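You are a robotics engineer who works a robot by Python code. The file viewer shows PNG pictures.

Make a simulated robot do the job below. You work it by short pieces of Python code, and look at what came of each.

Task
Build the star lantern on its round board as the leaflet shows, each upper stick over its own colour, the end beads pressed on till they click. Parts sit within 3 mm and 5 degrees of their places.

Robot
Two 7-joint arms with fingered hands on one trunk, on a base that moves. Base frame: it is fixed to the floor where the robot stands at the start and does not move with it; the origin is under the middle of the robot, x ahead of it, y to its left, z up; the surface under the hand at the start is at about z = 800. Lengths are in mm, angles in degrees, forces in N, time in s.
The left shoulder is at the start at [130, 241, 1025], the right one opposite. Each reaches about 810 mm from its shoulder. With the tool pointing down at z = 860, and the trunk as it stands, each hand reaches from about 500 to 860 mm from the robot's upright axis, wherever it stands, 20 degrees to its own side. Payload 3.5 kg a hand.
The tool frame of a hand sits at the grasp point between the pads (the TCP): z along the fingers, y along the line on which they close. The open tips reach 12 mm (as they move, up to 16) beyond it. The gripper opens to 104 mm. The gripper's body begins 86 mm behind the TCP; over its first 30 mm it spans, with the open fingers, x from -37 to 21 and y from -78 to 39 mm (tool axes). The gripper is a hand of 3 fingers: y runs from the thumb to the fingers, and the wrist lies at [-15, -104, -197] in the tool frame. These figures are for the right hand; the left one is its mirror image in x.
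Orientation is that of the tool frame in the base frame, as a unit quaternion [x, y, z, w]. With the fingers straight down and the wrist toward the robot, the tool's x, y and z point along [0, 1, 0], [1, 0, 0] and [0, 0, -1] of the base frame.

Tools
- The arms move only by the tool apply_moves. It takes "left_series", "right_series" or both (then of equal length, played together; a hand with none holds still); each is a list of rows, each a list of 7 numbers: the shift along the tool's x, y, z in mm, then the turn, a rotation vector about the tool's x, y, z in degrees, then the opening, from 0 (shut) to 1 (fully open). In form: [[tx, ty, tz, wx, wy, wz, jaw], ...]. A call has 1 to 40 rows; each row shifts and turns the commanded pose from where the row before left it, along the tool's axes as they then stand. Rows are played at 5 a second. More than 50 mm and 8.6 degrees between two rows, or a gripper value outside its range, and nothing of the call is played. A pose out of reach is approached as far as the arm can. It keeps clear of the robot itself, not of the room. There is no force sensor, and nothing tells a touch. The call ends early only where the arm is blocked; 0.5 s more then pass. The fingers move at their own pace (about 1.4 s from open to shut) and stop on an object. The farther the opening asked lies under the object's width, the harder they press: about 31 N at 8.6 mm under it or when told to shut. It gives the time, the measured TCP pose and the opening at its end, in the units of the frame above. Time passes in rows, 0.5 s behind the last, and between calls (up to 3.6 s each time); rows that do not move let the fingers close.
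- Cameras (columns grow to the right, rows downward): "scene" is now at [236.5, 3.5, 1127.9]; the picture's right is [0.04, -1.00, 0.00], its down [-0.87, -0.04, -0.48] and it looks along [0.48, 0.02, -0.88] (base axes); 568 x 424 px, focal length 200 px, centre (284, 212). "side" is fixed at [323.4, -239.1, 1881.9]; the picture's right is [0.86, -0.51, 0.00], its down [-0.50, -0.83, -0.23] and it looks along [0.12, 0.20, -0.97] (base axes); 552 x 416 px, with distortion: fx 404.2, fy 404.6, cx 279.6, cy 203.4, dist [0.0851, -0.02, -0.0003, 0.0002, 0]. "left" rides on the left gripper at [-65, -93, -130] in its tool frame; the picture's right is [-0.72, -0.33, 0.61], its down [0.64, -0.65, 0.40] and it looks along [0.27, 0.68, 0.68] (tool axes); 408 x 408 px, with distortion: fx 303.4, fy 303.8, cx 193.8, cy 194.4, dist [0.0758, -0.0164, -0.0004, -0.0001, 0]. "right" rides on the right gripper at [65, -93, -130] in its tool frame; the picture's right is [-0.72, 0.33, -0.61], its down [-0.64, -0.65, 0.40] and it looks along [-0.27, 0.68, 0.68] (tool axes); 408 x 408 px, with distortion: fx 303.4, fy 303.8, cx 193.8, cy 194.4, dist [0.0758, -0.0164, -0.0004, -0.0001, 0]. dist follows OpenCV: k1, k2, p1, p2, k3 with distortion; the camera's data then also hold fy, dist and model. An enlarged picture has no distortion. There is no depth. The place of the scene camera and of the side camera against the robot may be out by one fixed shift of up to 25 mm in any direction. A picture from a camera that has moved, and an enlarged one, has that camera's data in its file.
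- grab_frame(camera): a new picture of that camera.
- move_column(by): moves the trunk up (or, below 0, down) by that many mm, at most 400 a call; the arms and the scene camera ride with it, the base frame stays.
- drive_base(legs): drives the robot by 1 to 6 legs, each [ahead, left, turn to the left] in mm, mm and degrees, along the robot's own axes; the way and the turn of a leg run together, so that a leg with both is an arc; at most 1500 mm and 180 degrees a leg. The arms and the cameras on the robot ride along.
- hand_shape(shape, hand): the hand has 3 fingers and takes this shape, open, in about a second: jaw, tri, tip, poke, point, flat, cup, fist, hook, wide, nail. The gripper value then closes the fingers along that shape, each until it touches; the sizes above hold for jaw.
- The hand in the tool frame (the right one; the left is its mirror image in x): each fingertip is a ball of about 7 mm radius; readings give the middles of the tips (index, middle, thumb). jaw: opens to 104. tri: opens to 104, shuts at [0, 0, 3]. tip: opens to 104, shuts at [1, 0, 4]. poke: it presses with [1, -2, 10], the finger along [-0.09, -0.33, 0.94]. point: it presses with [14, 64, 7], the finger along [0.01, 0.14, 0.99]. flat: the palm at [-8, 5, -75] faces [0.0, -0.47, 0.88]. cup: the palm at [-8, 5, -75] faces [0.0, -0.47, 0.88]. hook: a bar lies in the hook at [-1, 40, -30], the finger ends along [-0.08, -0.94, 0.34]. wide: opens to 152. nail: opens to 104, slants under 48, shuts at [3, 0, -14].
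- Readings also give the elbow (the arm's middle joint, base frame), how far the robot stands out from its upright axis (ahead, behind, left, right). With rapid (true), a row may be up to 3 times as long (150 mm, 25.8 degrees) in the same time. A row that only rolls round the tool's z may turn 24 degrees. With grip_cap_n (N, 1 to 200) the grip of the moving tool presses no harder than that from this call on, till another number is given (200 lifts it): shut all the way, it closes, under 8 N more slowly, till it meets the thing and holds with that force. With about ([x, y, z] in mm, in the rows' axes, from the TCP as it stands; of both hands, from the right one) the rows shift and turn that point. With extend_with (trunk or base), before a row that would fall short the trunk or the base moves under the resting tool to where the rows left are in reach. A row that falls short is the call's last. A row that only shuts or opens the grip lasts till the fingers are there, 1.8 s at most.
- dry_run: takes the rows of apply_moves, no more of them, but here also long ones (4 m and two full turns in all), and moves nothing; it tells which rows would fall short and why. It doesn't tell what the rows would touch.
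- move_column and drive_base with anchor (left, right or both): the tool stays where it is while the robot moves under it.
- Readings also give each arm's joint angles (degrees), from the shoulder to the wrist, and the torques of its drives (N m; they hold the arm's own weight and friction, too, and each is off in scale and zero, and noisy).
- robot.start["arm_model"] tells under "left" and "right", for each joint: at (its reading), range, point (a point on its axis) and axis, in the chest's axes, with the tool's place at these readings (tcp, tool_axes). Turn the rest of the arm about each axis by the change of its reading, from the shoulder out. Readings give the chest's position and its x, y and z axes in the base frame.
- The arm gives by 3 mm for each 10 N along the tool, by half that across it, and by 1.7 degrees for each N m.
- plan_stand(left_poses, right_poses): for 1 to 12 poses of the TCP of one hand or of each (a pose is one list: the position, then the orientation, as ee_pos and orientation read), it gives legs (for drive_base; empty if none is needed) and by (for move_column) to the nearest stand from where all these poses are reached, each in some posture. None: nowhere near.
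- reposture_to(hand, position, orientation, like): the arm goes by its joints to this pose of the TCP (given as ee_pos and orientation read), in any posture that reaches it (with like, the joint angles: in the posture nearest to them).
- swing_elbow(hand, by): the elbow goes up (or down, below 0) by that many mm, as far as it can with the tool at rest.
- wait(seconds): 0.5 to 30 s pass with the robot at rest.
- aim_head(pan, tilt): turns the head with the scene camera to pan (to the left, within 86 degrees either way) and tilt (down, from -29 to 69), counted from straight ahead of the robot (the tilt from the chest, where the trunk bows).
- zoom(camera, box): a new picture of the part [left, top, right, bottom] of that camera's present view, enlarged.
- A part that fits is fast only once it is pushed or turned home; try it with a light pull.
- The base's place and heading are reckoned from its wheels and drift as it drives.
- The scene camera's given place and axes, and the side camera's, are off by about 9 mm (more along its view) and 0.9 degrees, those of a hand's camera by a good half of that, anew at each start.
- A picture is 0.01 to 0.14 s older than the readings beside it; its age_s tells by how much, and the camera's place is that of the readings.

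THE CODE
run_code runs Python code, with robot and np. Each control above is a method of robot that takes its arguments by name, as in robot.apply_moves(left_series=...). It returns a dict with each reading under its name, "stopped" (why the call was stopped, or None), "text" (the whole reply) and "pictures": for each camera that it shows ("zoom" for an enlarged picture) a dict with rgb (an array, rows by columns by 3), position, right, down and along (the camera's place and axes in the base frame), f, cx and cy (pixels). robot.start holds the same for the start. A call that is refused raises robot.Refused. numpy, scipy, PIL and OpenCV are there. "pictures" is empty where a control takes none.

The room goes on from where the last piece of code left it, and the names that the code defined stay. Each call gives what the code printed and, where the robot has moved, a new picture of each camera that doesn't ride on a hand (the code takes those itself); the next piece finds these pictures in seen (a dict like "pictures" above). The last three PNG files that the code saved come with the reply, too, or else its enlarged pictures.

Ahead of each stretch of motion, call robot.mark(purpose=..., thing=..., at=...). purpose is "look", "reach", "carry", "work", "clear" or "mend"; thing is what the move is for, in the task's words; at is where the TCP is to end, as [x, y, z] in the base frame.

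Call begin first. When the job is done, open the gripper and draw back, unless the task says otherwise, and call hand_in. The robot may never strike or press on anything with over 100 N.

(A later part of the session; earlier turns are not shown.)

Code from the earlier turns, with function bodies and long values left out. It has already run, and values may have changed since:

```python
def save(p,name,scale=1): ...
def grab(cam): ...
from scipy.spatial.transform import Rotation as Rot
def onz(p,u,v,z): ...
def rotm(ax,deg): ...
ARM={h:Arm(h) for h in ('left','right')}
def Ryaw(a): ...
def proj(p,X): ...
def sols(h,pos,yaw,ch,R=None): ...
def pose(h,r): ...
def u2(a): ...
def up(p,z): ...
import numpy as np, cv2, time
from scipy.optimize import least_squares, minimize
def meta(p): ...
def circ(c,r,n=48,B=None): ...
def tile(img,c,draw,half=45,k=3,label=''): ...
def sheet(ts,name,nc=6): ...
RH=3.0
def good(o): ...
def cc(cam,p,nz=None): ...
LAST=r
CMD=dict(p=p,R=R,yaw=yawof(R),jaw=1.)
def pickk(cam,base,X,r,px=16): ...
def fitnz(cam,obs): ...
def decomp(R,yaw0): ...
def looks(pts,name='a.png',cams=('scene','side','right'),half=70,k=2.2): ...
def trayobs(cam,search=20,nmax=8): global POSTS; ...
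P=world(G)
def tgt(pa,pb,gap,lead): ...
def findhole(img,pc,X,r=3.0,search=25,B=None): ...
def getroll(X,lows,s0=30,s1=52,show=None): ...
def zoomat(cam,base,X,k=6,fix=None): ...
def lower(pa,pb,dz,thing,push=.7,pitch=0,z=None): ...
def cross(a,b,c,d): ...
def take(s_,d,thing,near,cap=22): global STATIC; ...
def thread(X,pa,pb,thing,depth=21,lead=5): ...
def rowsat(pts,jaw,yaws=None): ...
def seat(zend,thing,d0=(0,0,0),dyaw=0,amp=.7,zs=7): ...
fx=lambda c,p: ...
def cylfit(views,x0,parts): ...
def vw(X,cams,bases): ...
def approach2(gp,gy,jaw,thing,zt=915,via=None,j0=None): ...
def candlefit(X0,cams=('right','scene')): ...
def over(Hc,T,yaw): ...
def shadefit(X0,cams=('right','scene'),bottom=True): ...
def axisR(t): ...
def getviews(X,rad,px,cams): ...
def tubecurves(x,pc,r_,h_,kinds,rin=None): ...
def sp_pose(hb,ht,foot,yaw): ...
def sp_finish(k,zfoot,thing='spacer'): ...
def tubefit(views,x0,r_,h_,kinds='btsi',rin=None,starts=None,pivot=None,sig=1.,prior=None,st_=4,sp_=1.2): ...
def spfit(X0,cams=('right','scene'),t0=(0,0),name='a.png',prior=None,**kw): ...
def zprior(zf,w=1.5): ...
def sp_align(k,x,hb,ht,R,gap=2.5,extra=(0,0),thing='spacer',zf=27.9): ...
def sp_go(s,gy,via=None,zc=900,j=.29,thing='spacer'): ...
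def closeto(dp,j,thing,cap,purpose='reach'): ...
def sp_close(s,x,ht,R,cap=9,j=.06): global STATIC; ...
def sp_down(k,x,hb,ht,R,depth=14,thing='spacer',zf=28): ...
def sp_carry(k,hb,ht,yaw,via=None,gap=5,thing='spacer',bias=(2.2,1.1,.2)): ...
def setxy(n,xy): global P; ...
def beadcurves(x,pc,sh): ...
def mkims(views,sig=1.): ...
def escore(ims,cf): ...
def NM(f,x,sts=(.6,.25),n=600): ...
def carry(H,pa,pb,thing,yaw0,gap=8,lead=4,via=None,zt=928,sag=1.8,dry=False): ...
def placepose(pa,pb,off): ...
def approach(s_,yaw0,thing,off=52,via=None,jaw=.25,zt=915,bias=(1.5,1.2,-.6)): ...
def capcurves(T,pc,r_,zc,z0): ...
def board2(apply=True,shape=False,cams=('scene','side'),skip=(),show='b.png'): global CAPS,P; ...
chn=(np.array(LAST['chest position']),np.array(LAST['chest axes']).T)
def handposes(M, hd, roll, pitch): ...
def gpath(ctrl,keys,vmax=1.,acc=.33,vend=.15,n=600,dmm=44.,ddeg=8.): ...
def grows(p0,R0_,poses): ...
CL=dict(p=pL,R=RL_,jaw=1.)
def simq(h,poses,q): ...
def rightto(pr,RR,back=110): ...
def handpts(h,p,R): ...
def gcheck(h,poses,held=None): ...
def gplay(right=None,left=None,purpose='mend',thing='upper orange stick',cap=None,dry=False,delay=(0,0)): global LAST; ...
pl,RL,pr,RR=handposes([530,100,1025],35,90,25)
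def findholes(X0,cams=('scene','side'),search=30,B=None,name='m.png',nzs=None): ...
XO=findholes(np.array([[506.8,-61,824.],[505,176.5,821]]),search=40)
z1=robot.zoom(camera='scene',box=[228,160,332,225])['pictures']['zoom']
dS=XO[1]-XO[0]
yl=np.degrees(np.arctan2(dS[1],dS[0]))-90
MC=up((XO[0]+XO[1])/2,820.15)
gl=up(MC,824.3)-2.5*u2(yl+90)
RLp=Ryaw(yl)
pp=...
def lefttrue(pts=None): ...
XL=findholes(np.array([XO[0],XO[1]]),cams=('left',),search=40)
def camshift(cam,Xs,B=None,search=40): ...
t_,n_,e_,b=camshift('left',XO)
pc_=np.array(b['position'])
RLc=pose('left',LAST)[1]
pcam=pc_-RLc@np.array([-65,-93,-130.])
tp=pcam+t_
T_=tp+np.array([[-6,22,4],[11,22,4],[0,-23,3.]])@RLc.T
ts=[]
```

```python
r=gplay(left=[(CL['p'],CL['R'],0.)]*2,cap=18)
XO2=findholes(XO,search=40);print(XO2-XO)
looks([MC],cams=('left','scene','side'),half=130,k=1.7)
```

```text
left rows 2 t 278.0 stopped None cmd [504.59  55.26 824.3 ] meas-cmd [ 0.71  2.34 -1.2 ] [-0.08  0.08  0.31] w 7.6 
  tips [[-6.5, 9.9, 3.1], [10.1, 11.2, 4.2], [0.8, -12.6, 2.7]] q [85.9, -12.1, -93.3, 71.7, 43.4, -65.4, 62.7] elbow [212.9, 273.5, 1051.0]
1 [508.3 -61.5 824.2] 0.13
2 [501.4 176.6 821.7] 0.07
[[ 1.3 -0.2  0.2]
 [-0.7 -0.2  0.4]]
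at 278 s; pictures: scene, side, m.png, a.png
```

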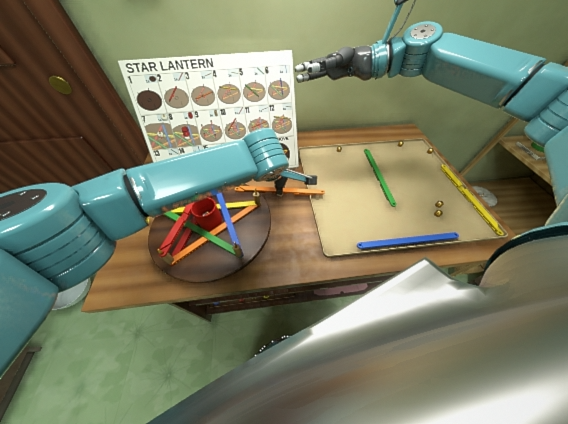

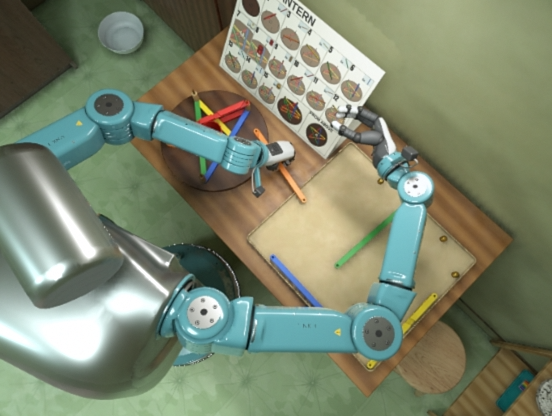

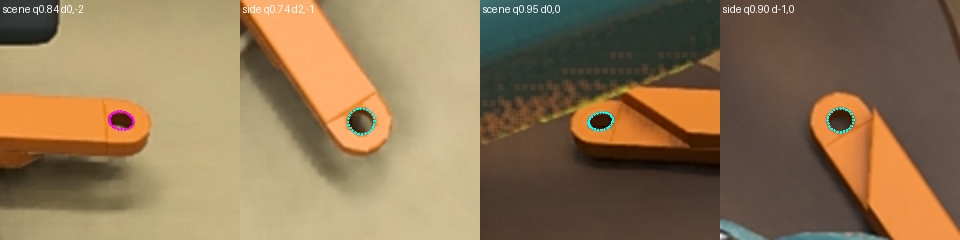

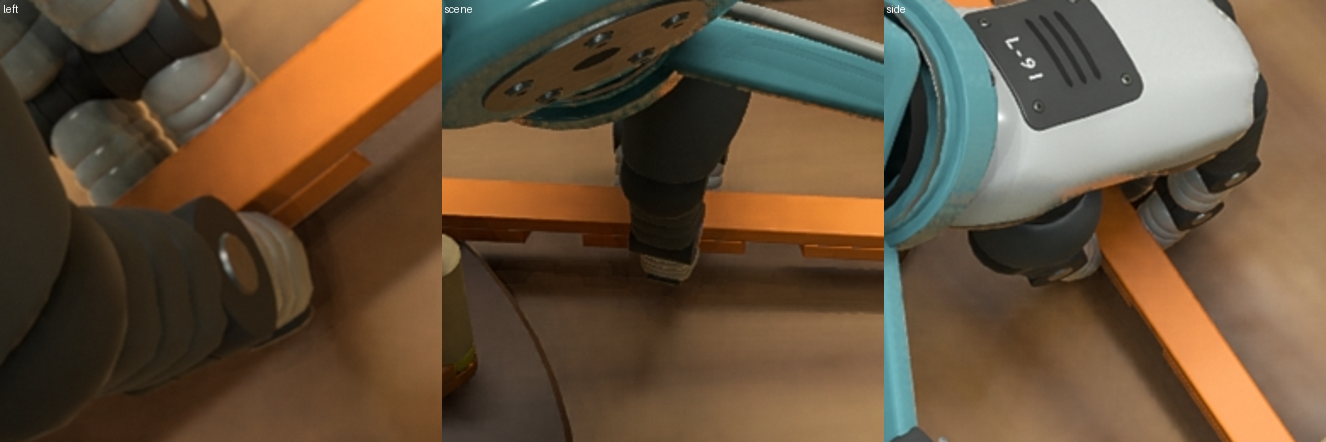

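```python
def gripshot(cam):
    box=[100,100,330,330] 
    return robot.zoom(camera=cam,box=box)['pictures']['zoom']['rgb']
g0=gripshot('left')
c=CL['p'];r=gplay(left=[(c+[0,0,z],CL['R'],0.) for z in (3,10,20,30,35)])
g1=gripshot('left');save(np.hstack([g0,g1]),'a.png')
c=CL['p']
ppH=gpath([np.r_[c,0,0],np.r_[up(c,940),0.05,0],np.r_[pl-RL[:,2]*45+[0,0,-15],.8,0],np.r_[pl,1,0]],[CL['R'],RL],acc=.25,ddeg=7)
RP_=handpts('right',CMD['p'],CMD['R']);tipsW=np.array([P[k+'t'] for k in 'ABCDE'])
for p,R_,j in ppH:
    S_=p+np.outer(np.linspace(-126,128,30),R_[:,0])
    print(p.round(),round(np.linalg.norm(S_[:,None]-RP_,axis=2).min()),round(np.linalg.norm(S_[:,None]-tipsW,axis=2).min()),round(S_[:,2].min()))
print(gcheck('left',ppH,(-126,128)));gplay(left=ppH,dry=True)
```

```text
left rows 5 t 279.3 stopped None cmd [504.59  55.26 859.3 ] meas-cmd [0.61 0.34 0.  ] [-0.08  0.08  0.31] w 7.6 
  tips [[-6.5, 9.9, 3.1], [11.6, 11.3, 3.6], [0.8, -12.6, 2.7]] q [89.0, -11.5, -90.1, 74.5, 45.9, -69.2, 61.8] elbow [213.5, 278.1, 1068.5]
[505.  55. 869.] 231 51 867
[505.  57. 888.] 210 49 881
[505.  60. 910.] 183 53 895
[505.  66. 929.] 158 58 902
[505.  72. 944.] 131 63 904
[504.  79. 955.] 106 66 902
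[504.  85. 964.] 84 68 900
[504.  92. 972.] 67 68 896
[504.  99. 978.] 57 67 892
[505. 105. 984.] 57 64 889
[506. 110. 990.] 65 60 888
[507. 114. 995.] 78 53 887
[ 509.  117. 1001.] 93 43 888
[ 512.  117. 1007.] 108 31 890
[ 515.  116. 1012.] 119 23 894
[ 519.  113. 1017.] 124 25 898
[ 523.  109. 1020.] 125 36 902
[ 526.  105. 1023.] 123 47 905
[ 529.  102. 1024.] 121 55 908
[ 530.  100. 1025.] 120 59 909
(89.1, 858.5)
DRY 20 every row is in reach
left fingertips at the last pose, as now bent (base frame): [[542.0, 105.0, 1026.0], [537.0, 102.0, 1010.0], [522.0, 93.0, 1030.0]]
at 279 s; pictures: scene, side, a.png
```

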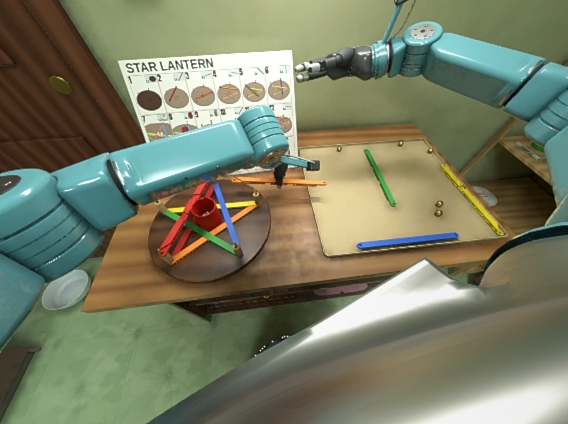

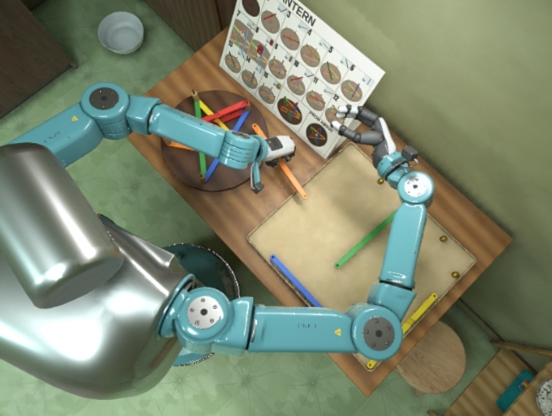

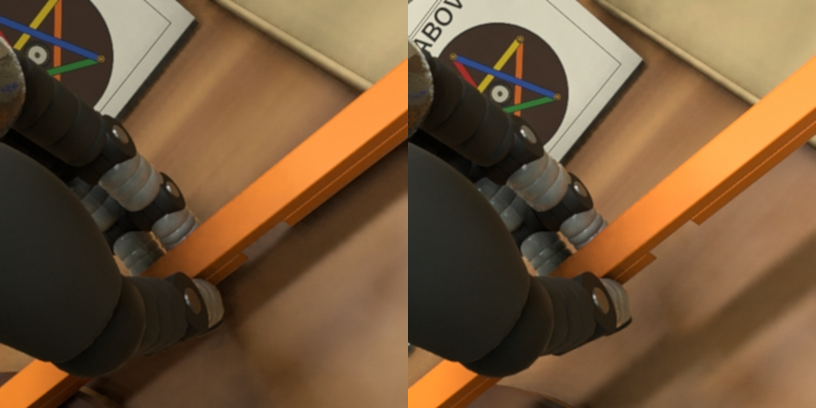

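```python
ppH=gpath([np.r_[c,0,0],np.r_[up(c,945),0.05,0],np.r_[pl-RL[:,2]*55+[0,0,2],.8,0],np.r_[pl,1,0]],[CL['R'],RL],acc=.25,ddeg=7)
print([(round(np.linalg.norm((p+np.outer(np.linspace(-126,128,30),R_[:,0]))[:,None]-RP_,axis=2).min()),round(np.linalg.norm((p+np.outer(np.linspace(-126,128,30),R_[:,0]))[:,None]-tipsW,axis=2).min())) for p,R_,j in ppH])
r=gplay(left=ppH)
g2=gripshot('left');save(np.hstack([g1,g2,grab('right')['rgb']]),'a.png')
```

```text
[(231, 51), (210, 49), (182, 54), (155, 61), (127, 67), (101, 69), (80, 72), (65, 75), (58, 76), (62, 74), (74, 69), (88, 62), (103, 51), (117, 40), (126, 30), (128, 29), (128, 37), (125, 47), (122, 55), (120, 59)]
left rows 20 t 283.8 stopped None cmd [ 530.  100. 1025.] meas-cmd [0.5 2.3 0. ] [0.02 0.03 0.34] w 7.6 
  tips [[-6.5, 9.9, 3.1], [11.6, 11.3, 3.6], [0.8, -12.6, 2.7]] q [61.3, 8.6, -57.5, 101.1, 25.1, -45.3, 134.6] elbow [122.3, 347.8, 949.0]
at 284 s; pictures: scene, side, a.png
```

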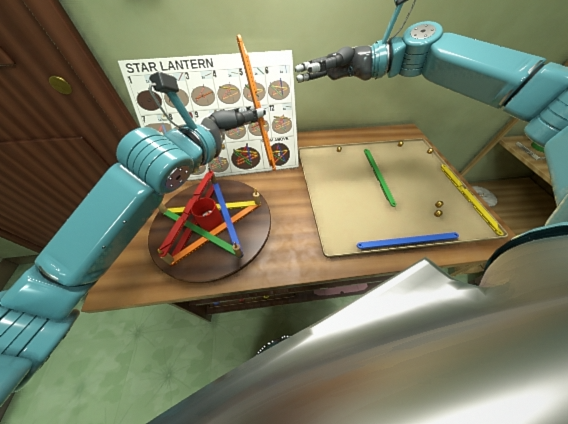

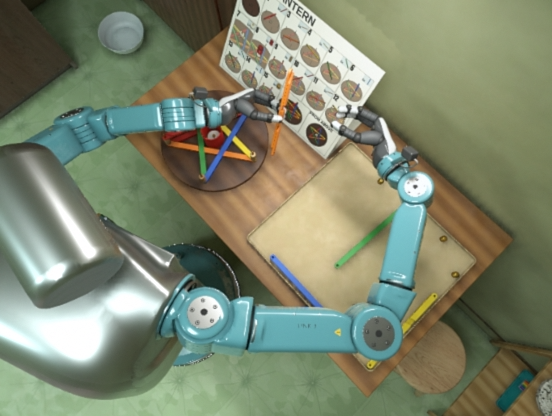

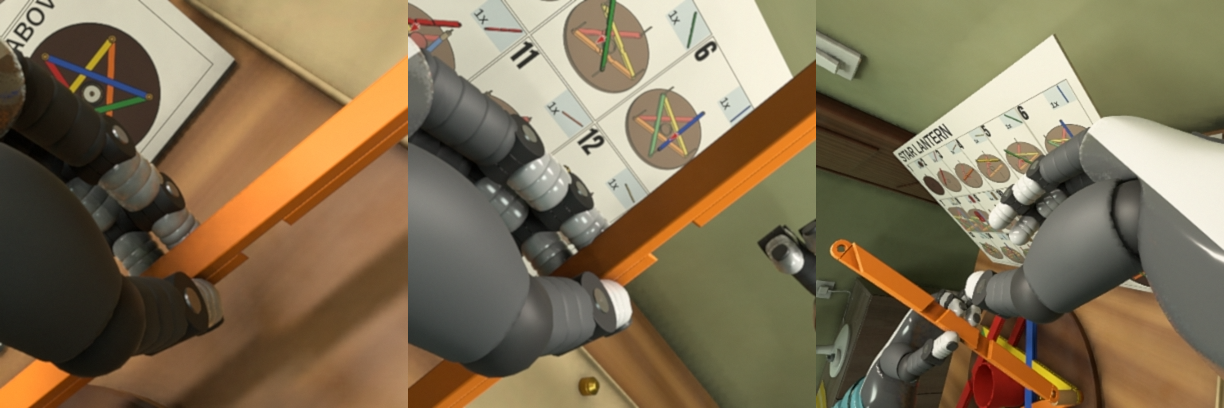

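```python
def stickmodel(c,B,tabs=('low','high')):
    # c: centre of the stick (mid-plane); B columns: along (to the near end), across, up (true top)
    a,l,u=B.T;L_=118.88;t=np.linspace(-85,85,40)[:,None]
    ed=[c+t*a+sl*7*l+su*5*u for sl,su in ((1,1),(-1,1),(1,-1),(-1,-1))]
    hn=c+L_*a+(0 if tabs[0]=='low' else 5)*u;hf=c-L_*a+(0 if tabs[1]=='low' else 5)*u
    return ed,hn,hf
pLr,RLr=pose('left',LAST)
cS=pLr+RLr@[2.5,-.8,3.8];BS=np.c_[-RLr[:,0],-RLr[:,1],RLr[:,2]];print(np.linalg.det(BS))
ed,hn,hf=stickmodel(cS,BS)
XR=findholes(np.array([hn,hf]),cams=('right',),B=BS,search=40);print(XR-[hn,hf])
def showstick(c,B,cams=('scene','side','right'),at=None,extra=None,name='a.png',k=4):
    ed,hn,hf=stickmodel(c,B);ts=[];at=c+52*B[:,0] if at is None else at
    for cam in cams:
        bb=grab(cam);z=zoomat(cam,bb,at,k=k if cam!='right' else 2.2);pc=cc(cam,z)
        cur=[(proj(pc,e),(0,255,255)) for e in ed]+[(proj(pc,circ(h,3,16,B)),(0,255,255)) for h in (hn,hf)]
        ts.append(tile(z['rgb'],proj(pc,at)[0],cur,half=190,k=1.25,label=cam))
    sheet(ts,name)
showstick(cS,BS)
```

```text
0.9999999999999996
0 [ 572.3  127.2 1130.8] 0.0
0 [493.1  65.1 915.3] 0.0
[[0. 0. 0.]
 [0. 0. 0.]]
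at 284 s; pictures: m.png, a.png
```

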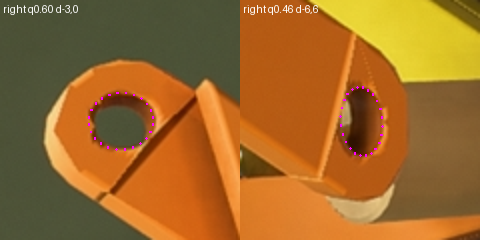

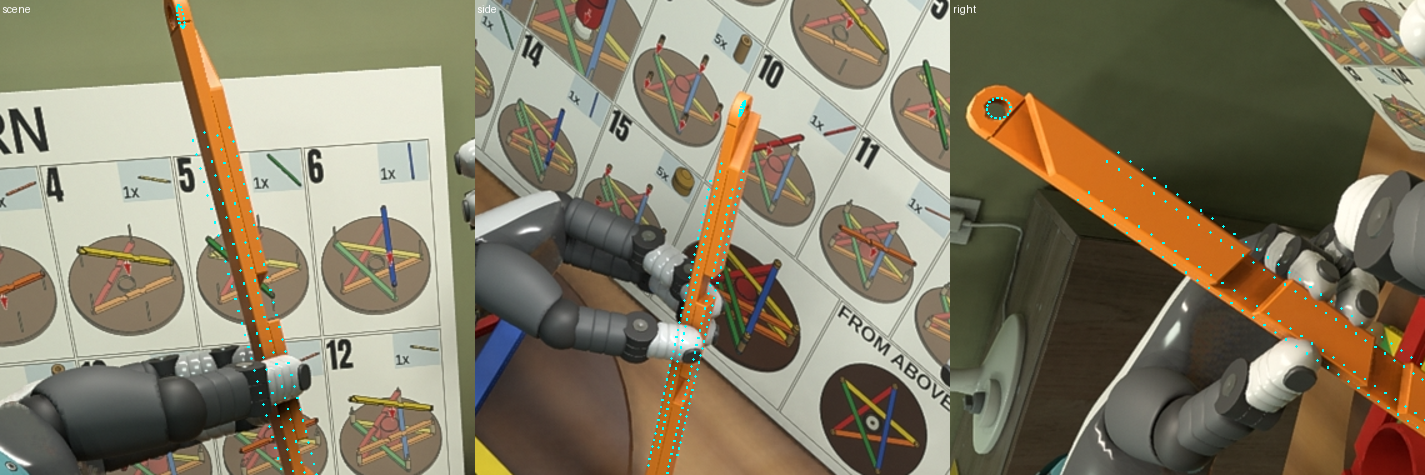

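```python
def stickcurves(c,B,pc,segs=((-88,-38),(38,88)),holes=True,tabs=('low','high')):
    a,l,u=B.T;v=(pc['position']-c)@B;out=[]
    sl_=np.sign(v[1]);su_=np.sign(v[2]);E_=[(sl_,su_),(-sl_,su_),(sl_,-su_)]
    if abs(v[2])<5.01: E_=[(sl_,1),(sl_,-1)]
    for s0,s1 in segs:
        t=np.linspace(s0,s1,22)[:,None]
        for sl,su in E_: out.append(proj(pc,c+t*a+sl*7*l+su*5*u))
    if holes and abs(v[2])>.3*np.linalg.norm(v[1:]):
        for sg,tb in zip((1,-1),tabs):
            z=(0 if tb=='low' else 5)-(0 if su_>0 else 5)
            out.append(proj(pc,circ(c+sg*118.88*a+z*u,3,24,B)))
    return out
def stickfit(c0,B0,cams=('scene','side','right'),segs=((-88,-38),(38,88)),tabs=('low','high'),ks=None,st=(1.5,1.),name='a.png',at=None,nzs={}):
    views=[]
    for cam in cams:
        bb=grab(cam);f=lambda c,p:cc(c,p,nzs.get(c))
        for t in (-85,85):
            z=zoomat(cam,bb,c0+t*B0[:,0],k={'scene':4,'side':5,'right':2.4,'left':2}[cam],fix=f)
            if z is not None: views.append((z,f(cam,z),t,cam))
    ims=[mkims([(v[0],v[1])],1.2) for v in views]
    def PB(x): return c0+B0@x[:3],B0@Rot.from_rotvec(np.radians([x[3]*2,x[4]*.5,x[5]*.5])).as_matrix()
    def cf(x,v):
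        c,B=PB(x);cs=stickcurves(c,B,v[1],[s for s in segs if np.sign(s[0]+s[1])==np.sign(v[2])],tabs=tabs)
        h,w=v[0]['rgb'].shape[:2]
        return [q for q in cs if len(q)==22 or ((q>0).all() and (q<[w,h]).all())]
    def f(x): return -sum(escore(im,lambda pc:cf(x,v)) for im,v in zip(ims,views))
    rs=np.random.RandomState(0);g=[np.zeros(6)]+[rs.randn(6)*[st[0],st[0],st[0],st[1],st[1],st[1]] for i in range(700)]
    g.sort(key=f);x=min((NM(f,x,(.7,.3),350) for x in g[:3]),key=f);c,B=PB(x);ts=[]
    for v in views:
        q=np.vstack(cf(x,v));m=proj(v[1],c+v[2]*B[:,0])[0];ts.append(tile(v[0]['rgb'],m,[(q,(0,255,255))],half=150,k=1.4,label=v[3]))
    sheet(ts,name,3)
    with np.printoptions(precision=2): print('shift',x[:3],'roll,pitch,yaw',x[3]*2,x[4]*.5,x[5]*.5)
    return c,B
c1,B1=stickfit(cS,BS)
pRr,RRr=pose('right',LAST);print('in right tool',(c1-pRr)@RRr,np.degrees(Rot.from_matrix(RRr.T@B1@np.diag([1,-1,-1])).as_rotvec()))
```

```text
shift [0.38 1.18 0.49] roll,pitch,yaw -1.6146920763077068 -0.5198814838630235 -0.117440011746232
in right tool [-54.1  -3.2 125.5] [-1.2  0.2  0.3]
at 284 s; pictures: a.png
```

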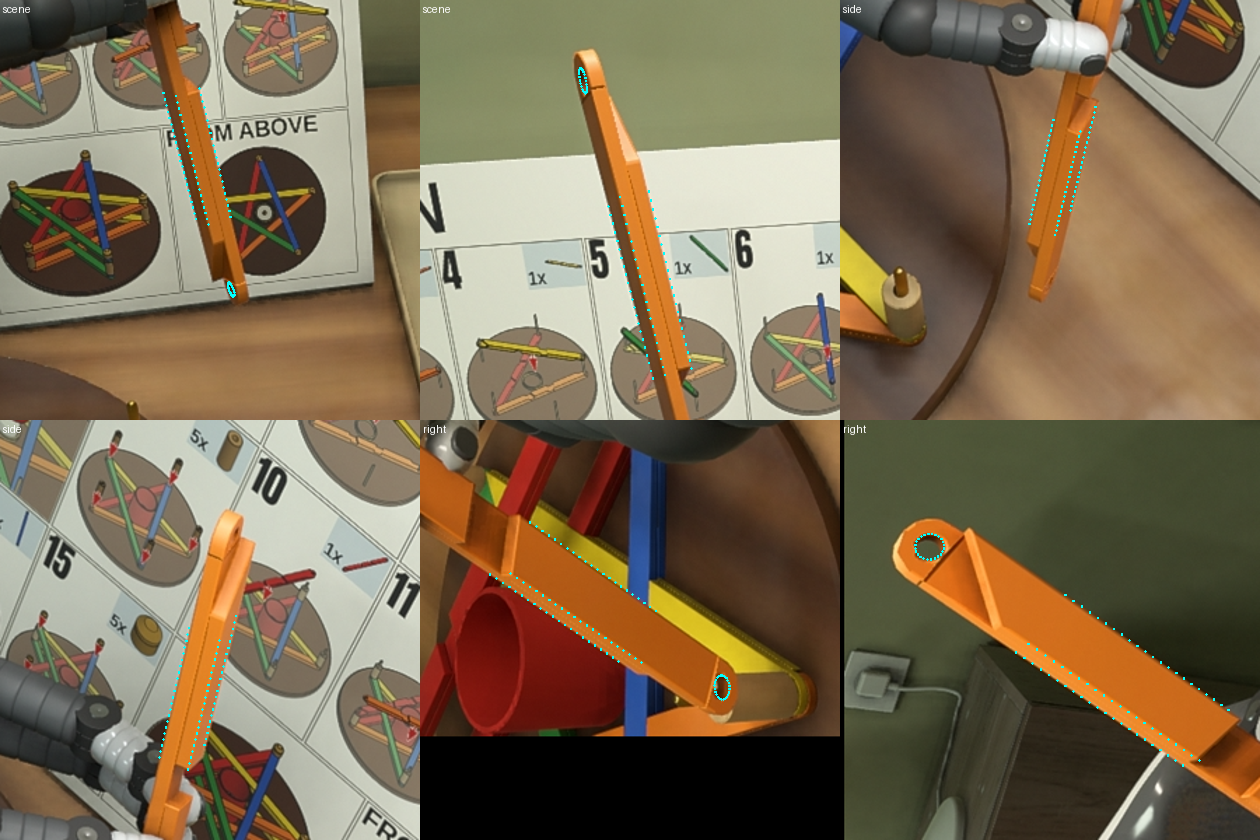

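```python
dT=(c1-pRr)@RRr-np.array([-52.5,-.6,3.4]);print(dT)
tgtp=CMD['p']+RRr@dT
ps=gpath([np.r_[CMD['p'],0,.3],np.r_[tgtp-RRr[:,2]*50,.5,.3],np.r_[tgtp,1,.3]],[CMD['R'],CMD['R']@rotm([1,0,0],-1.)],vmax=.6,acc=.2,vend=.08)
r=gplay(right=ps)
if r:
    c2,B2=stickfit(c1,B1,segs=((-88,-38),(64,90)))
    pRr,RRr=pose('right',LAST);print('in right tool',(c2-pRr)@RRr,np.degrees(Rot.from_matrix(RRr.T@B2@np.diag([1,-1,-1])).as_rotvec()))
    def tipshot(h,p,R_,tips_,cams,at,name='b.png',half=110):
        ts=[]
        for cam in cams:
            bb=grab(cam);z=zoomat(cam,bb,at,k=3 if cam in('left','right') else 6);pc=cc(cam,z);cur=[]
            for c_ in p+np.array(tips_)@R_.T:
                v=pc['position']-c_;v/=np.linalg.norm(v);e1=np.cross([0,0,1.],v);e1/=np.linalg.norm(e1);e2=np.cross(v,e1);a=np.linspace(0,6.28,30)[:,None]
                cur.append((proj(pc,c_+7*(np.cos(a)*e1+np.sin(a)*e2)),(0,255,255)))
            hf=190 if cam in('left','right') else half
            ts.append(tile(z['rgb'],proj(pc,at)[0],cur,half=hf,k=200/hf,label=cam))
        sheet(ts,name,4)
    tipshot('right',pRr,RRr,[[6,22,3.8],[-11,22,4],[0,-23,3]],('right','scene','side','left'),pRr)
```

```text
[ -1.6  -2.6 122.1]
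right rows 8 t 285.7 stopped None cmd [ 548.87  106.66 1072.02] meas-cmd [ 0.73 -0.46 -1.32] [ 0.21  0.14 -0.16] w 29.2 
  tips [[5.3, 21.9, 4.0], [-10.6, 24.1, 4.2], [-1.1, -23.0, 3.4]] q [82.1, 66.9, -70.8, 103.2, 133.8, -28.9, 57.3] elbow [441.8, -357.9, 1091.7]
shift [-0.15  0.56 -0.6 ] roll,pitch,yaw -0.5087635977639767 -0.06156520649450146 -0.018339959072256683
in right tool [-51.2   0.5   3.8] [-0.8  0.2  0.2]
at 286 s; pictures: scene, side, a.png, b.png
```

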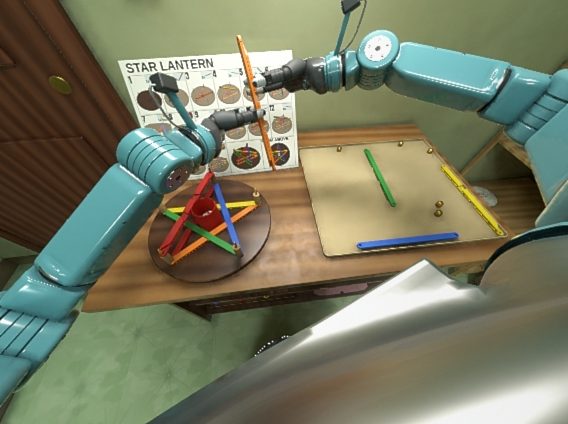

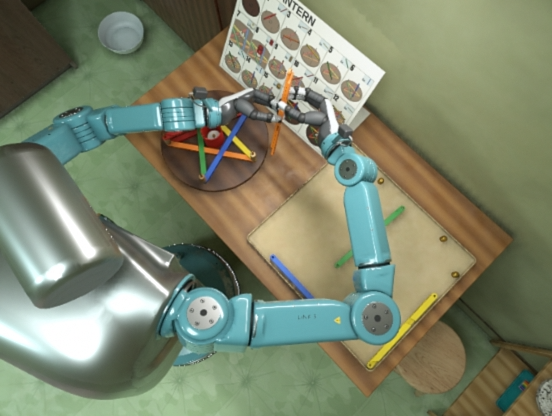

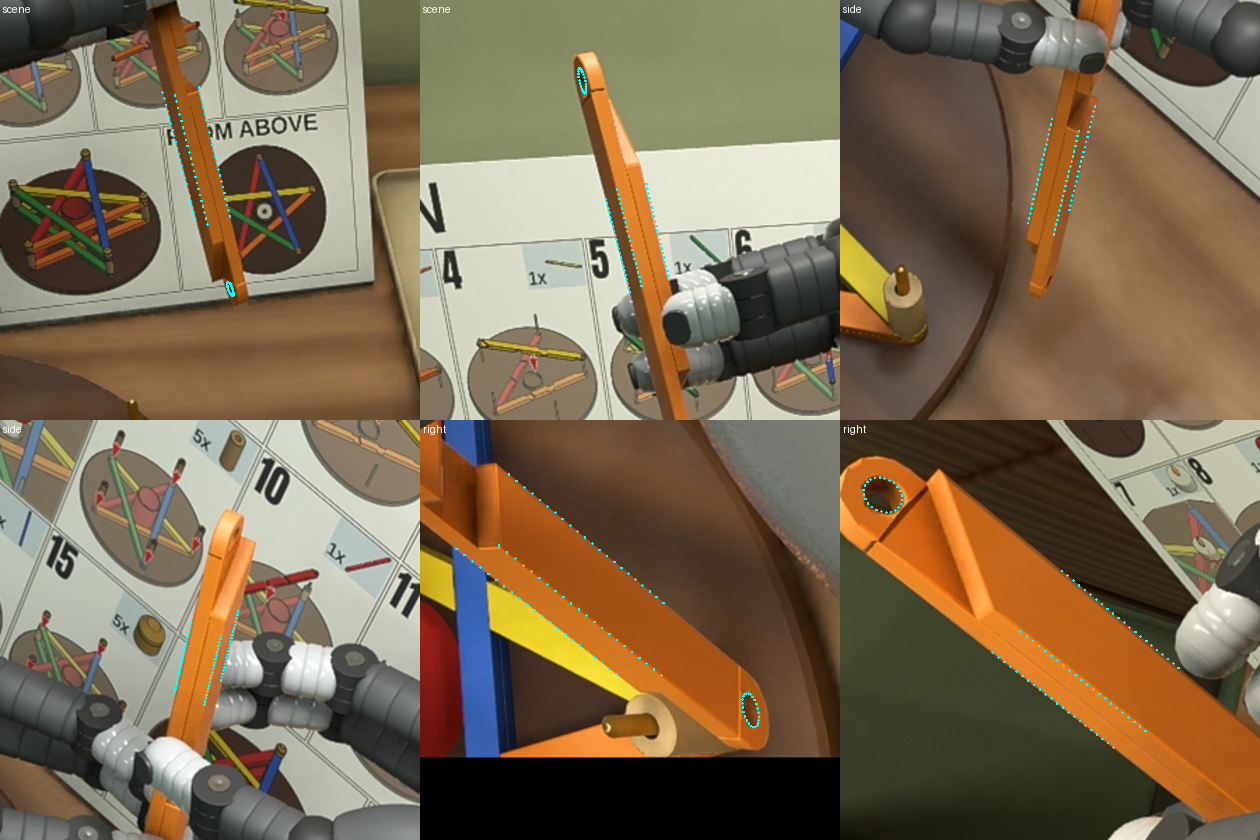

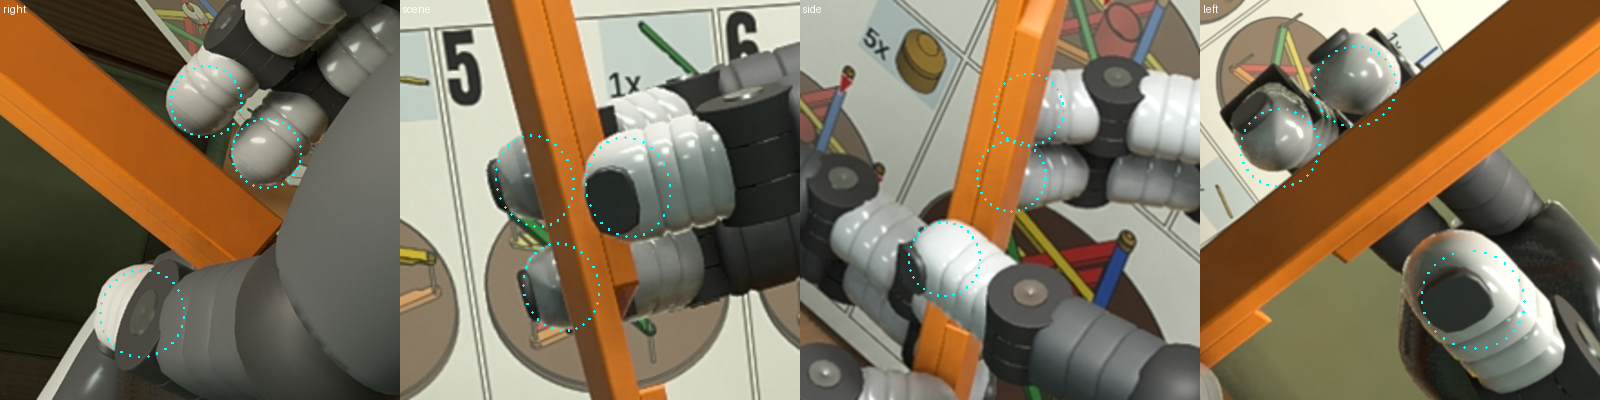

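```python
c=CMD['p']+RRr@[2.4,.9,.3]
r=gplay(right=[(c,CMD['R'],.3),(c,CMD['R'],0.),(c,CMD['R'],0.)],cap=20)
c2,B2=stickfit(c2,B2,segs=((-88,-38),(66,90)),st=(1,1))
pRr,RRr=pose('right',LAST);print('in right tool',(c2-pRr)@RRr,np.degrees(Rot.from_matrix(RRr.T@B2@np.diag([1,-1,-1])).as_rotvec()),LAST['left_fingertips'])
gr0=gripshot('right');save(np.hstack([gr0,gripshot('left')]),'b.png')
```

```text
right rows 3 t 287.4 stopped None cmd [ 550.22  107.94 1073.82] meas-cmd [ 0.78  0.26 -0.52] [ 0.05  0.14 -0.09] w 6.9 
  tips [[7.2, 9.1, 5.1], [-10.4, 10.3, 3.3], [0.6, -13.8, 2.2]] q [82.6, 66.5, -70.9, 102.7, 133.5, -29.1, 57.8] elbow [441.0, -354.4, 1092.1]
shift [-0.08 -0.73  0.04] roll,pitch,yaw 1.7791500941292673 0.5368812111294683 1.560098035097936
in right tool [-54.6   0.4   3. ] [ 1.  -0.2 -1.5] [[-6.7, 8.8, 4.0], [10.4, 9.1, 4.6], [0.8, -12.6, 2.7]]
at 287 s; pictures: scene, side, a.png, b.png
```

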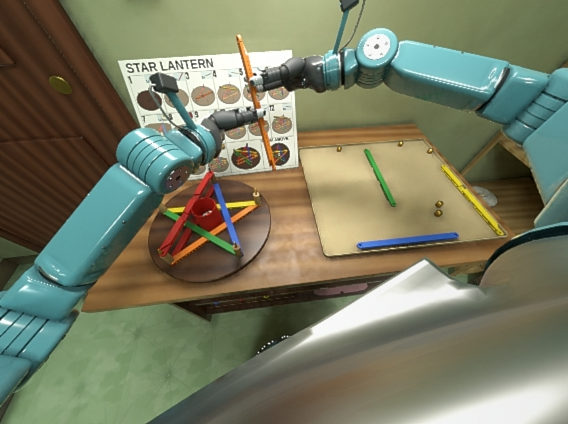

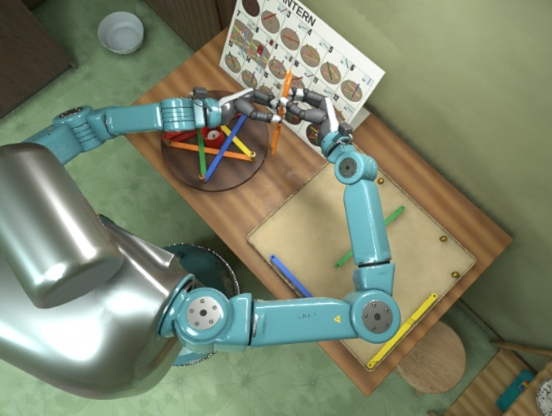

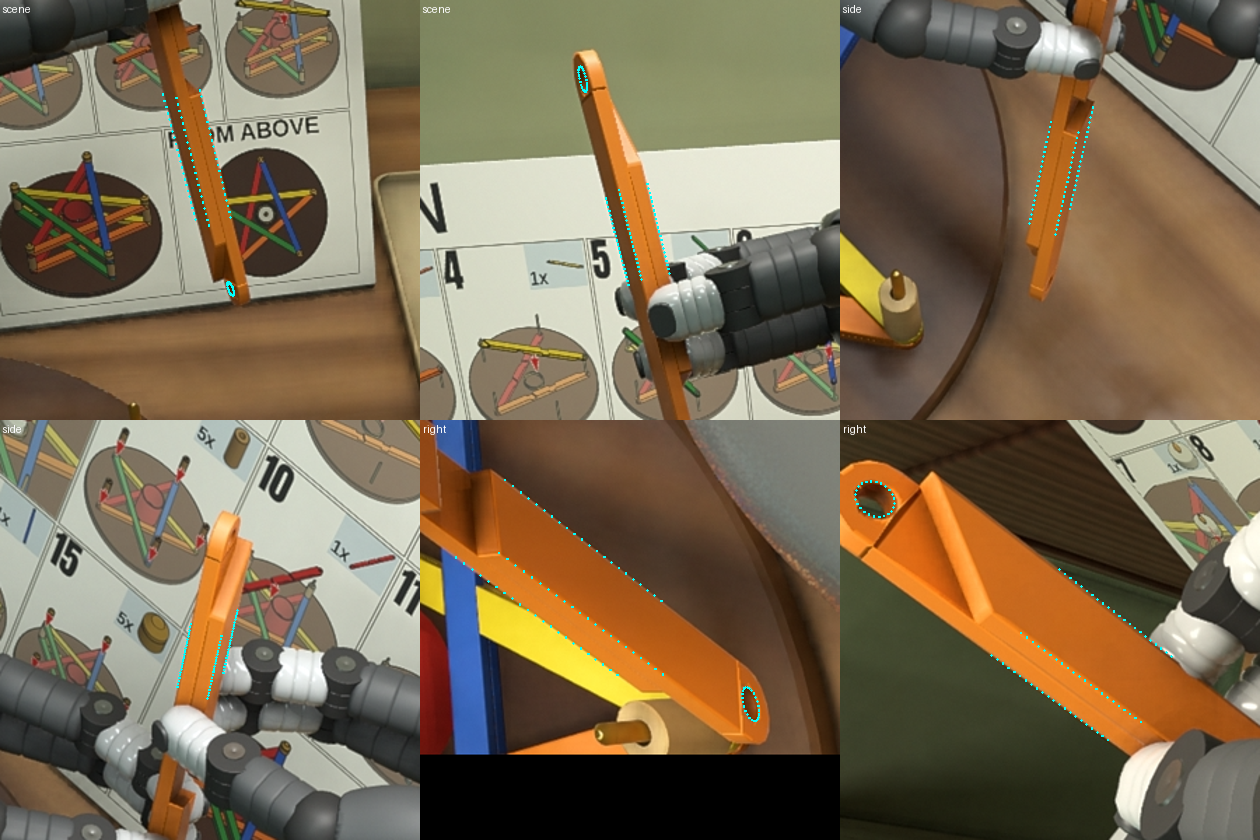

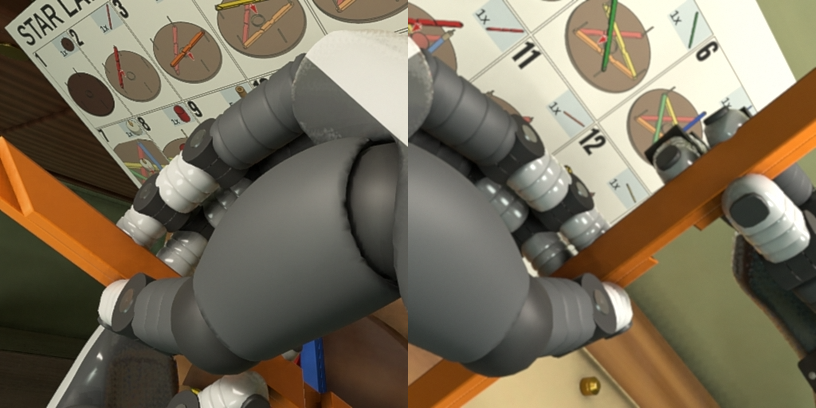

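```python
r=gplay(left=[(CL['p'],CL['R'],.32)],purpose='mend')
c2,B2=stickfit(c2,B2,segs=((-88,-38),(66,90)),st=(1,1))
pRr,RRr=pose('right',LAST);print('in right tool',(c2-pRr)@RRr,np.degrees(Rot.from_matrix(RRr.T@B2@np.diag([1,-1,-1])).as_rotvec()),LAST['right_fingertips'])
save(np.hstack([gr0,gripshot('right')]),'b.png')
bs=grab('scene');pc=cc('scene',bs)
for uv in [(2,253),(60,225),(120,190),(83,310),(65,290)]: print(uv,onz(pc,*uv,0 if uv!=(83,310) else 800))
out=[];rs=np.random.RandomState(0);qL=np.array(LAST['left_joint angles'])
for i in range(3000):
    p=np.array([rs.uniform(150,330),rs.uniform(440,580),rs.uniform(1020,1200)]);R_=CL['R']@Rot.from_rotvec(np.radians(rs.randn(3)*22)).as_matrix()
    Cc=p+R_@[-65,-93,-130];ok=True
    for k in 'ABCDE':
        v=(P[k+'t']-Cc)@R_;v/=np.linalg.norm(v)
        zc=v@[.27,.68,.68];u=v@[-.72,-.33,.61]/zc*303+194;w=v@[.64,-.65,.40]/zc*303+194
        if not(zc>0 and 15<u<395 and 15<w<395 and (u>250 or w>320)): ok=False;break
    if not ok: continue
    Q,E,Ec=sols('left',p,0,chn,R_)
    if not len(Q): continue
    a=ARM['left'];m=np.minimum(Q-a.rng[:,0],a.rng[:,1]-Q).min(1);dq=np.abs(Q-qL).max(1);j=np.argmin(dq-m)
    out.append((dq[j]-m[j],p,R_,Q[j],m[j],E[j]))
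out.sort(key=lambda t:t[0]);print(len(out))
for o_ in out[:8]: print(o_[1].round(),np.degrees(Rot.from_matrix(CL['R'].T@o_[2]).as_rotvec()).round(),o_[3].round(),round(o_[4]),o_[5].round())
```

```text
left rows 1 t 289.0 stopped None cmd [ 530.  100. 1025.] meas-cmd [ 0.2  1.2 -0.1] [-0.17  0.04  0.34] w 33.1 
  tips [[-6.2, 22.5, 4.2], [11.4, 24.6, 3.5], [-0.5, -24.4, 2.8]] q [61.3, 8.7, -57.5, 101.2, 25.2, -45.3, 134.6] elbow [118.6, 348.5, 947.4]
shift [-2.06  0.29  0.79] roll,pitch,yaw -0.2367364796485028 1.1618635253047964 -0.7727658205363148
in right tool [-56.9   0.    2.4] [ 0.7 -1.5 -0.6] [[3.1, 9.0, 4.1], [-10.7, 10.2, 3.1], [-1.0, -13.1, 3.1]]
(2, 253) [ 529.5 1936.9    0. ]
(60, 225) [ 769.5 1713.7    0. ]
(120, 190) [1134.7 1469.7    0. ]
(83, 310) [173.  419.2 800. ]
(65, 290) [ 341.7 1344.4    0. ]
56
[ 213.  465. 1028.] [ -3.  12. -20.] [ 21.  66.  11. 106. 111. -77.  78.] 38 [-179.  463. 1015.]
[ 209.  480. 1028.] [ 4. 25.  6.] [ 25.  68.   5.  99. 117. -73.  42.] 42 [-175.  470. 1028.]
[ 206.  475. 1070.] [-10.  25. -20.] [ 69.  84. -38. 105. 116. -76.  78.] 39 [-185.  484. 1120.]
[ 195.  499. 1086.] [ -5.  15. -13.] [ 24.  76.  12. 101. 118. -76.  71.] 39 [-193.  474. 1069.]
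[ 261.  450. 1088.] [ 3. 39. -8.] [ 91.  68. -55.  93. 114. -84.  62.] 31 [ -99.  504. 1119.]
[ 219.  549. 1053.] [ -2.  16. -19.] [  52.   51.    8.   79.   93. -105.   68.] 10 [ -74.  479. 1004.]
[ 155.  500. 1035.] [ -9.  12. -24.] [ -1.  71.  35. 105. 114. -81.  78.] 34 [-221.  452. 1041.]
[ 190.  460. 1046.] [ -5.  22. -29.] [ 63.  86. -38. 105. 123. -76.  78.] 39 [-195.  480. 1121.]
at 289 s; pictures: scene, side, a.png, b.png
```

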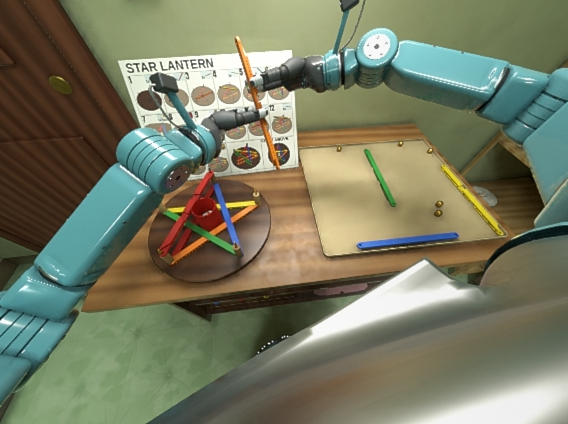

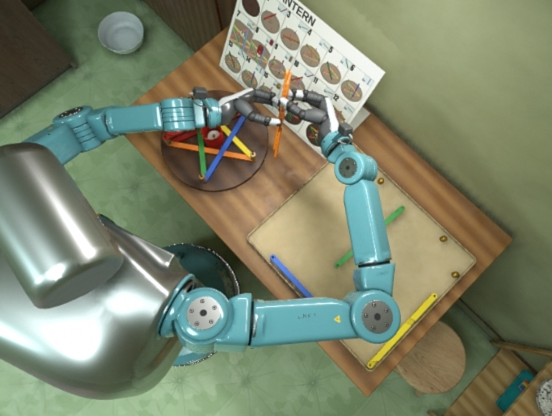

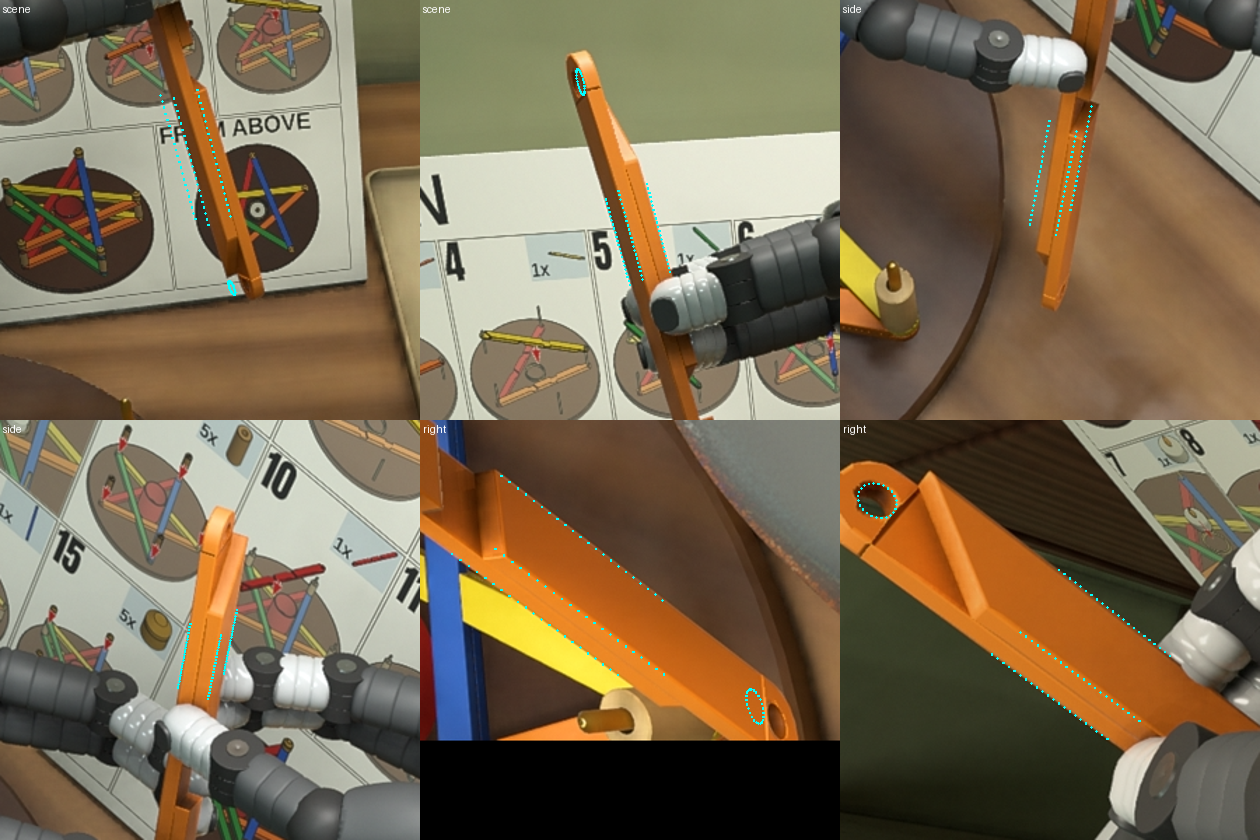

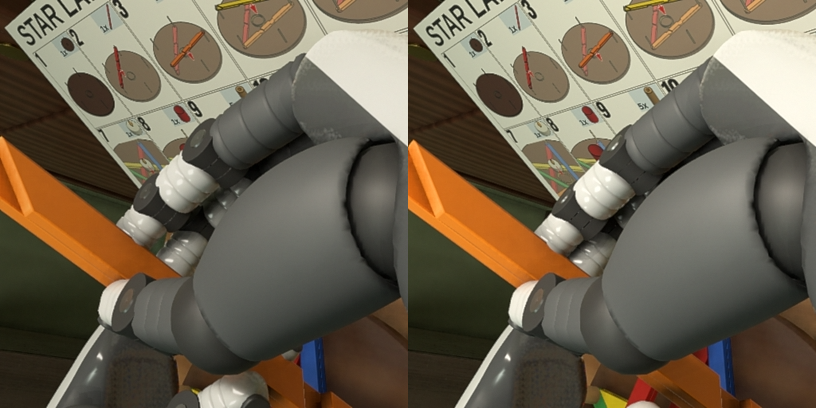

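```python
B3=B2@rotm([0,1,0],2.2);piv=pRr+RRr@[0,0,3.5];c3=piv+(B3@B2.T)@(c2-piv)
c3,B3=stickfit(c3,B3,segs=((-88,-38),(66,90)),st=(1.2,1.5))
print('in right tool',(c3-pRr)@RRr,np.degrees(Rot.from_matrix(RRr.T@B3@np.diag([1,-1,-1])).as_rotvec()))
ed,hn,hf=stickmodel(c3,B3);H=(np.array([hn,hf])-pRr)@RRr;print(H)
```

```text
shift [ 0.56  1.2  -0.27] roll,pitch,yaw 1.099685448439021 -0.7909687394765079 -0.9005953201883012
in right tool [-56.3  -1.2   0.5] [ 1.8 -2.9  0.3]
[[  62.4   -0.6    6.5]
 [-174.8   -1.6  -10.5]]
at 289 s; pictures: a.png
```

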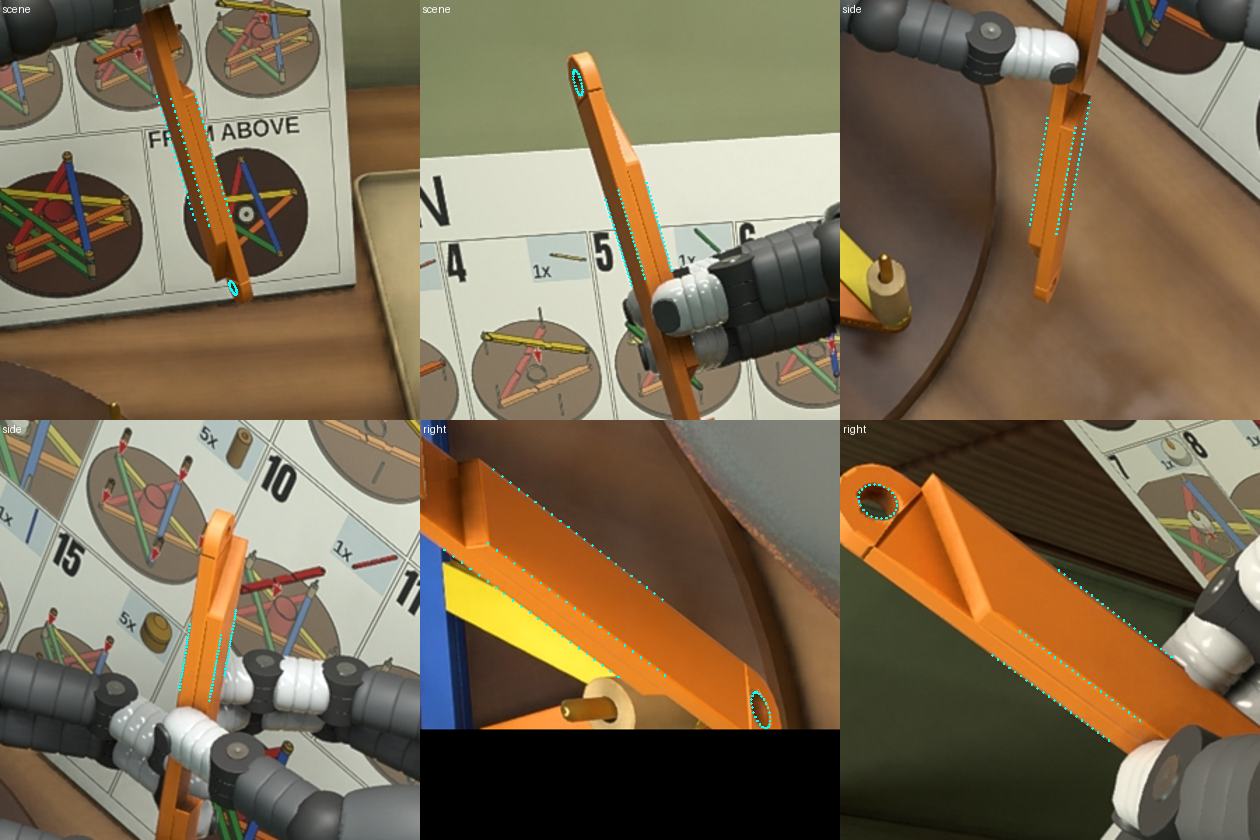

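```python
def poseforstick(H,Y,sag=0.,roll=0.,bias=(1.3,1.4,0)):
    H=np.array(H,float);H[:,2]-=H[:,0]*np.radians(sag)
    def fr(a,u): a=a/np.linalg.norm(a);l=np.cross(u,a);l/=np.linalg.norm(l);return np.c_[a,l,np.cross(a,l)]
    R_=fr(Y[0]-Y[1],np.array([0,0,1.]))@fr(H[0]-H[1],rotm([1,0,0],roll)@np.array([0,0,-1.])).T
    return Y.mean(0)-R_@H.mean(0)-np.array(bias),R_,H
p2,R2,H2_=poseforstick(H,tgt('C','B',11,3),sag=2.3,roll=1.);print(p2,decomp(R2,228))
c=CMD['p'];R0r=CMD['R']
psR=gpath([np.r_[c,0,0],np.r_[c-R0r[:,2]*50+[-30,0,-15],.55,0],[430,40,1000,1.3,0],[405,130,975,2.2,0],np.r_[up(p2,945),3,0],np.r_[p2,3,0]],[R0r,Ryaw(75)@rotm([0,1,0],12),Ryaw(150),R2],ddeg=8.3,vend=.12)
RLk=CL['R']@Rot.from_rotvec(np.radians([-8,22,-17])).as_matrix();cl=CL['p']
psL=gpath([np.r_[cl,0,.32],np.r_[cl-CL['R'][:,2]*170,.1,.32],[200,485,1078,1,.32]],[CL['R'],RLk],acc=.4)
print(len(psR),len(psL),gcheck('right',psR,(-183,70)),gcheck('left',psL))
dl=3;pad=lambda ps,d,C_,n:[(C_['p'],C_['R'],0)]*d+ps+[ps[-1]]*(n-d-len(ps))
n=len(psR)+dl
for (p,R_,j),(pl_,Rl_,jl) in list(zip(pad(psR,dl,CMD,n),pad(psL,0,CL,n)))[::2]:
    S_=p+np.outer(np.linspace(-183,70,30),R_@(H[0]-H[1])/238)+R_@[0,0,3]
    print(p.round(),round(np.linalg.norm(S_[:,None]-handpts('left',pl_,Rl_),axis=2).min()),round(S_[:,2].min()),S_[0].round())
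gplay(right=psR,left=psL,delay=(dl,0),dry=True)
```

```text
[405.3 150.1 901.6] (np.float64(227.67936266797744), array([-2.4, -1.2]))
34 15 (51.9, 891.2) (137.1, 983.4)
[ 550.  108. 1074.] 25 909 [492.  55. 909.]
[ 550.  108. 1074.] 79 909 [492.  55. 909.]
[ 550.  103. 1072.] 166 904 [511.  41. 904.]
[ 547.   91. 1067.] 240 901 [555.  14. 901.]
[ 540.   80. 1060.] 301 909 [597.  -6. 909.]
[ 529.   70. 1052.] 368 926 [631. -16. 926.]
[ 514.   61. 1043.] 429 951 [652. -15. 951.]
[ 492.   54. 1031.] 454 980 [657.  -6. 980.]
[ 464.   50. 1017.] 456 992 [644.  26. 992.]
[ 442.   54. 1004.] 463 988 [622.  82. 988.]
[427.  66. 995.] 468 987 [592. 143. 987.]
[418.  85. 988.] 445 983 [556. 204. 988.]
[412. 105. 981.] 382 974 [512. 258. 990.]
[408. 120. 975.] 322 967 [461. 295. 983.]
[406. 132. 968.] 273 961 [407. 315. 974.]
[405. 140. 960.] 242 954 [355. 316. 965.]
[405. 145. 948.] 238 943 [308. 300. 951.]
[405. 149. 926.] 256 921 [277. 280. 928.]
[405. 150. 902.] 273 897 [271. 274. 904.]
DRY 37 every row is in reach
left fingertips at the last pose, as now bent (base frame): [[218.0, 497.0, 1066.0], [206.0, 496.0, 1053.0], [189.0, 469.0, 1092.0]]
right fingertips at the last pose, as now bent (base frame): [[403.0, 143.0, 898.0], [392.0, 151.0, 898.0], [416.0, 162.0, 898.0]]
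at 289 s; pictures: scene, side
```

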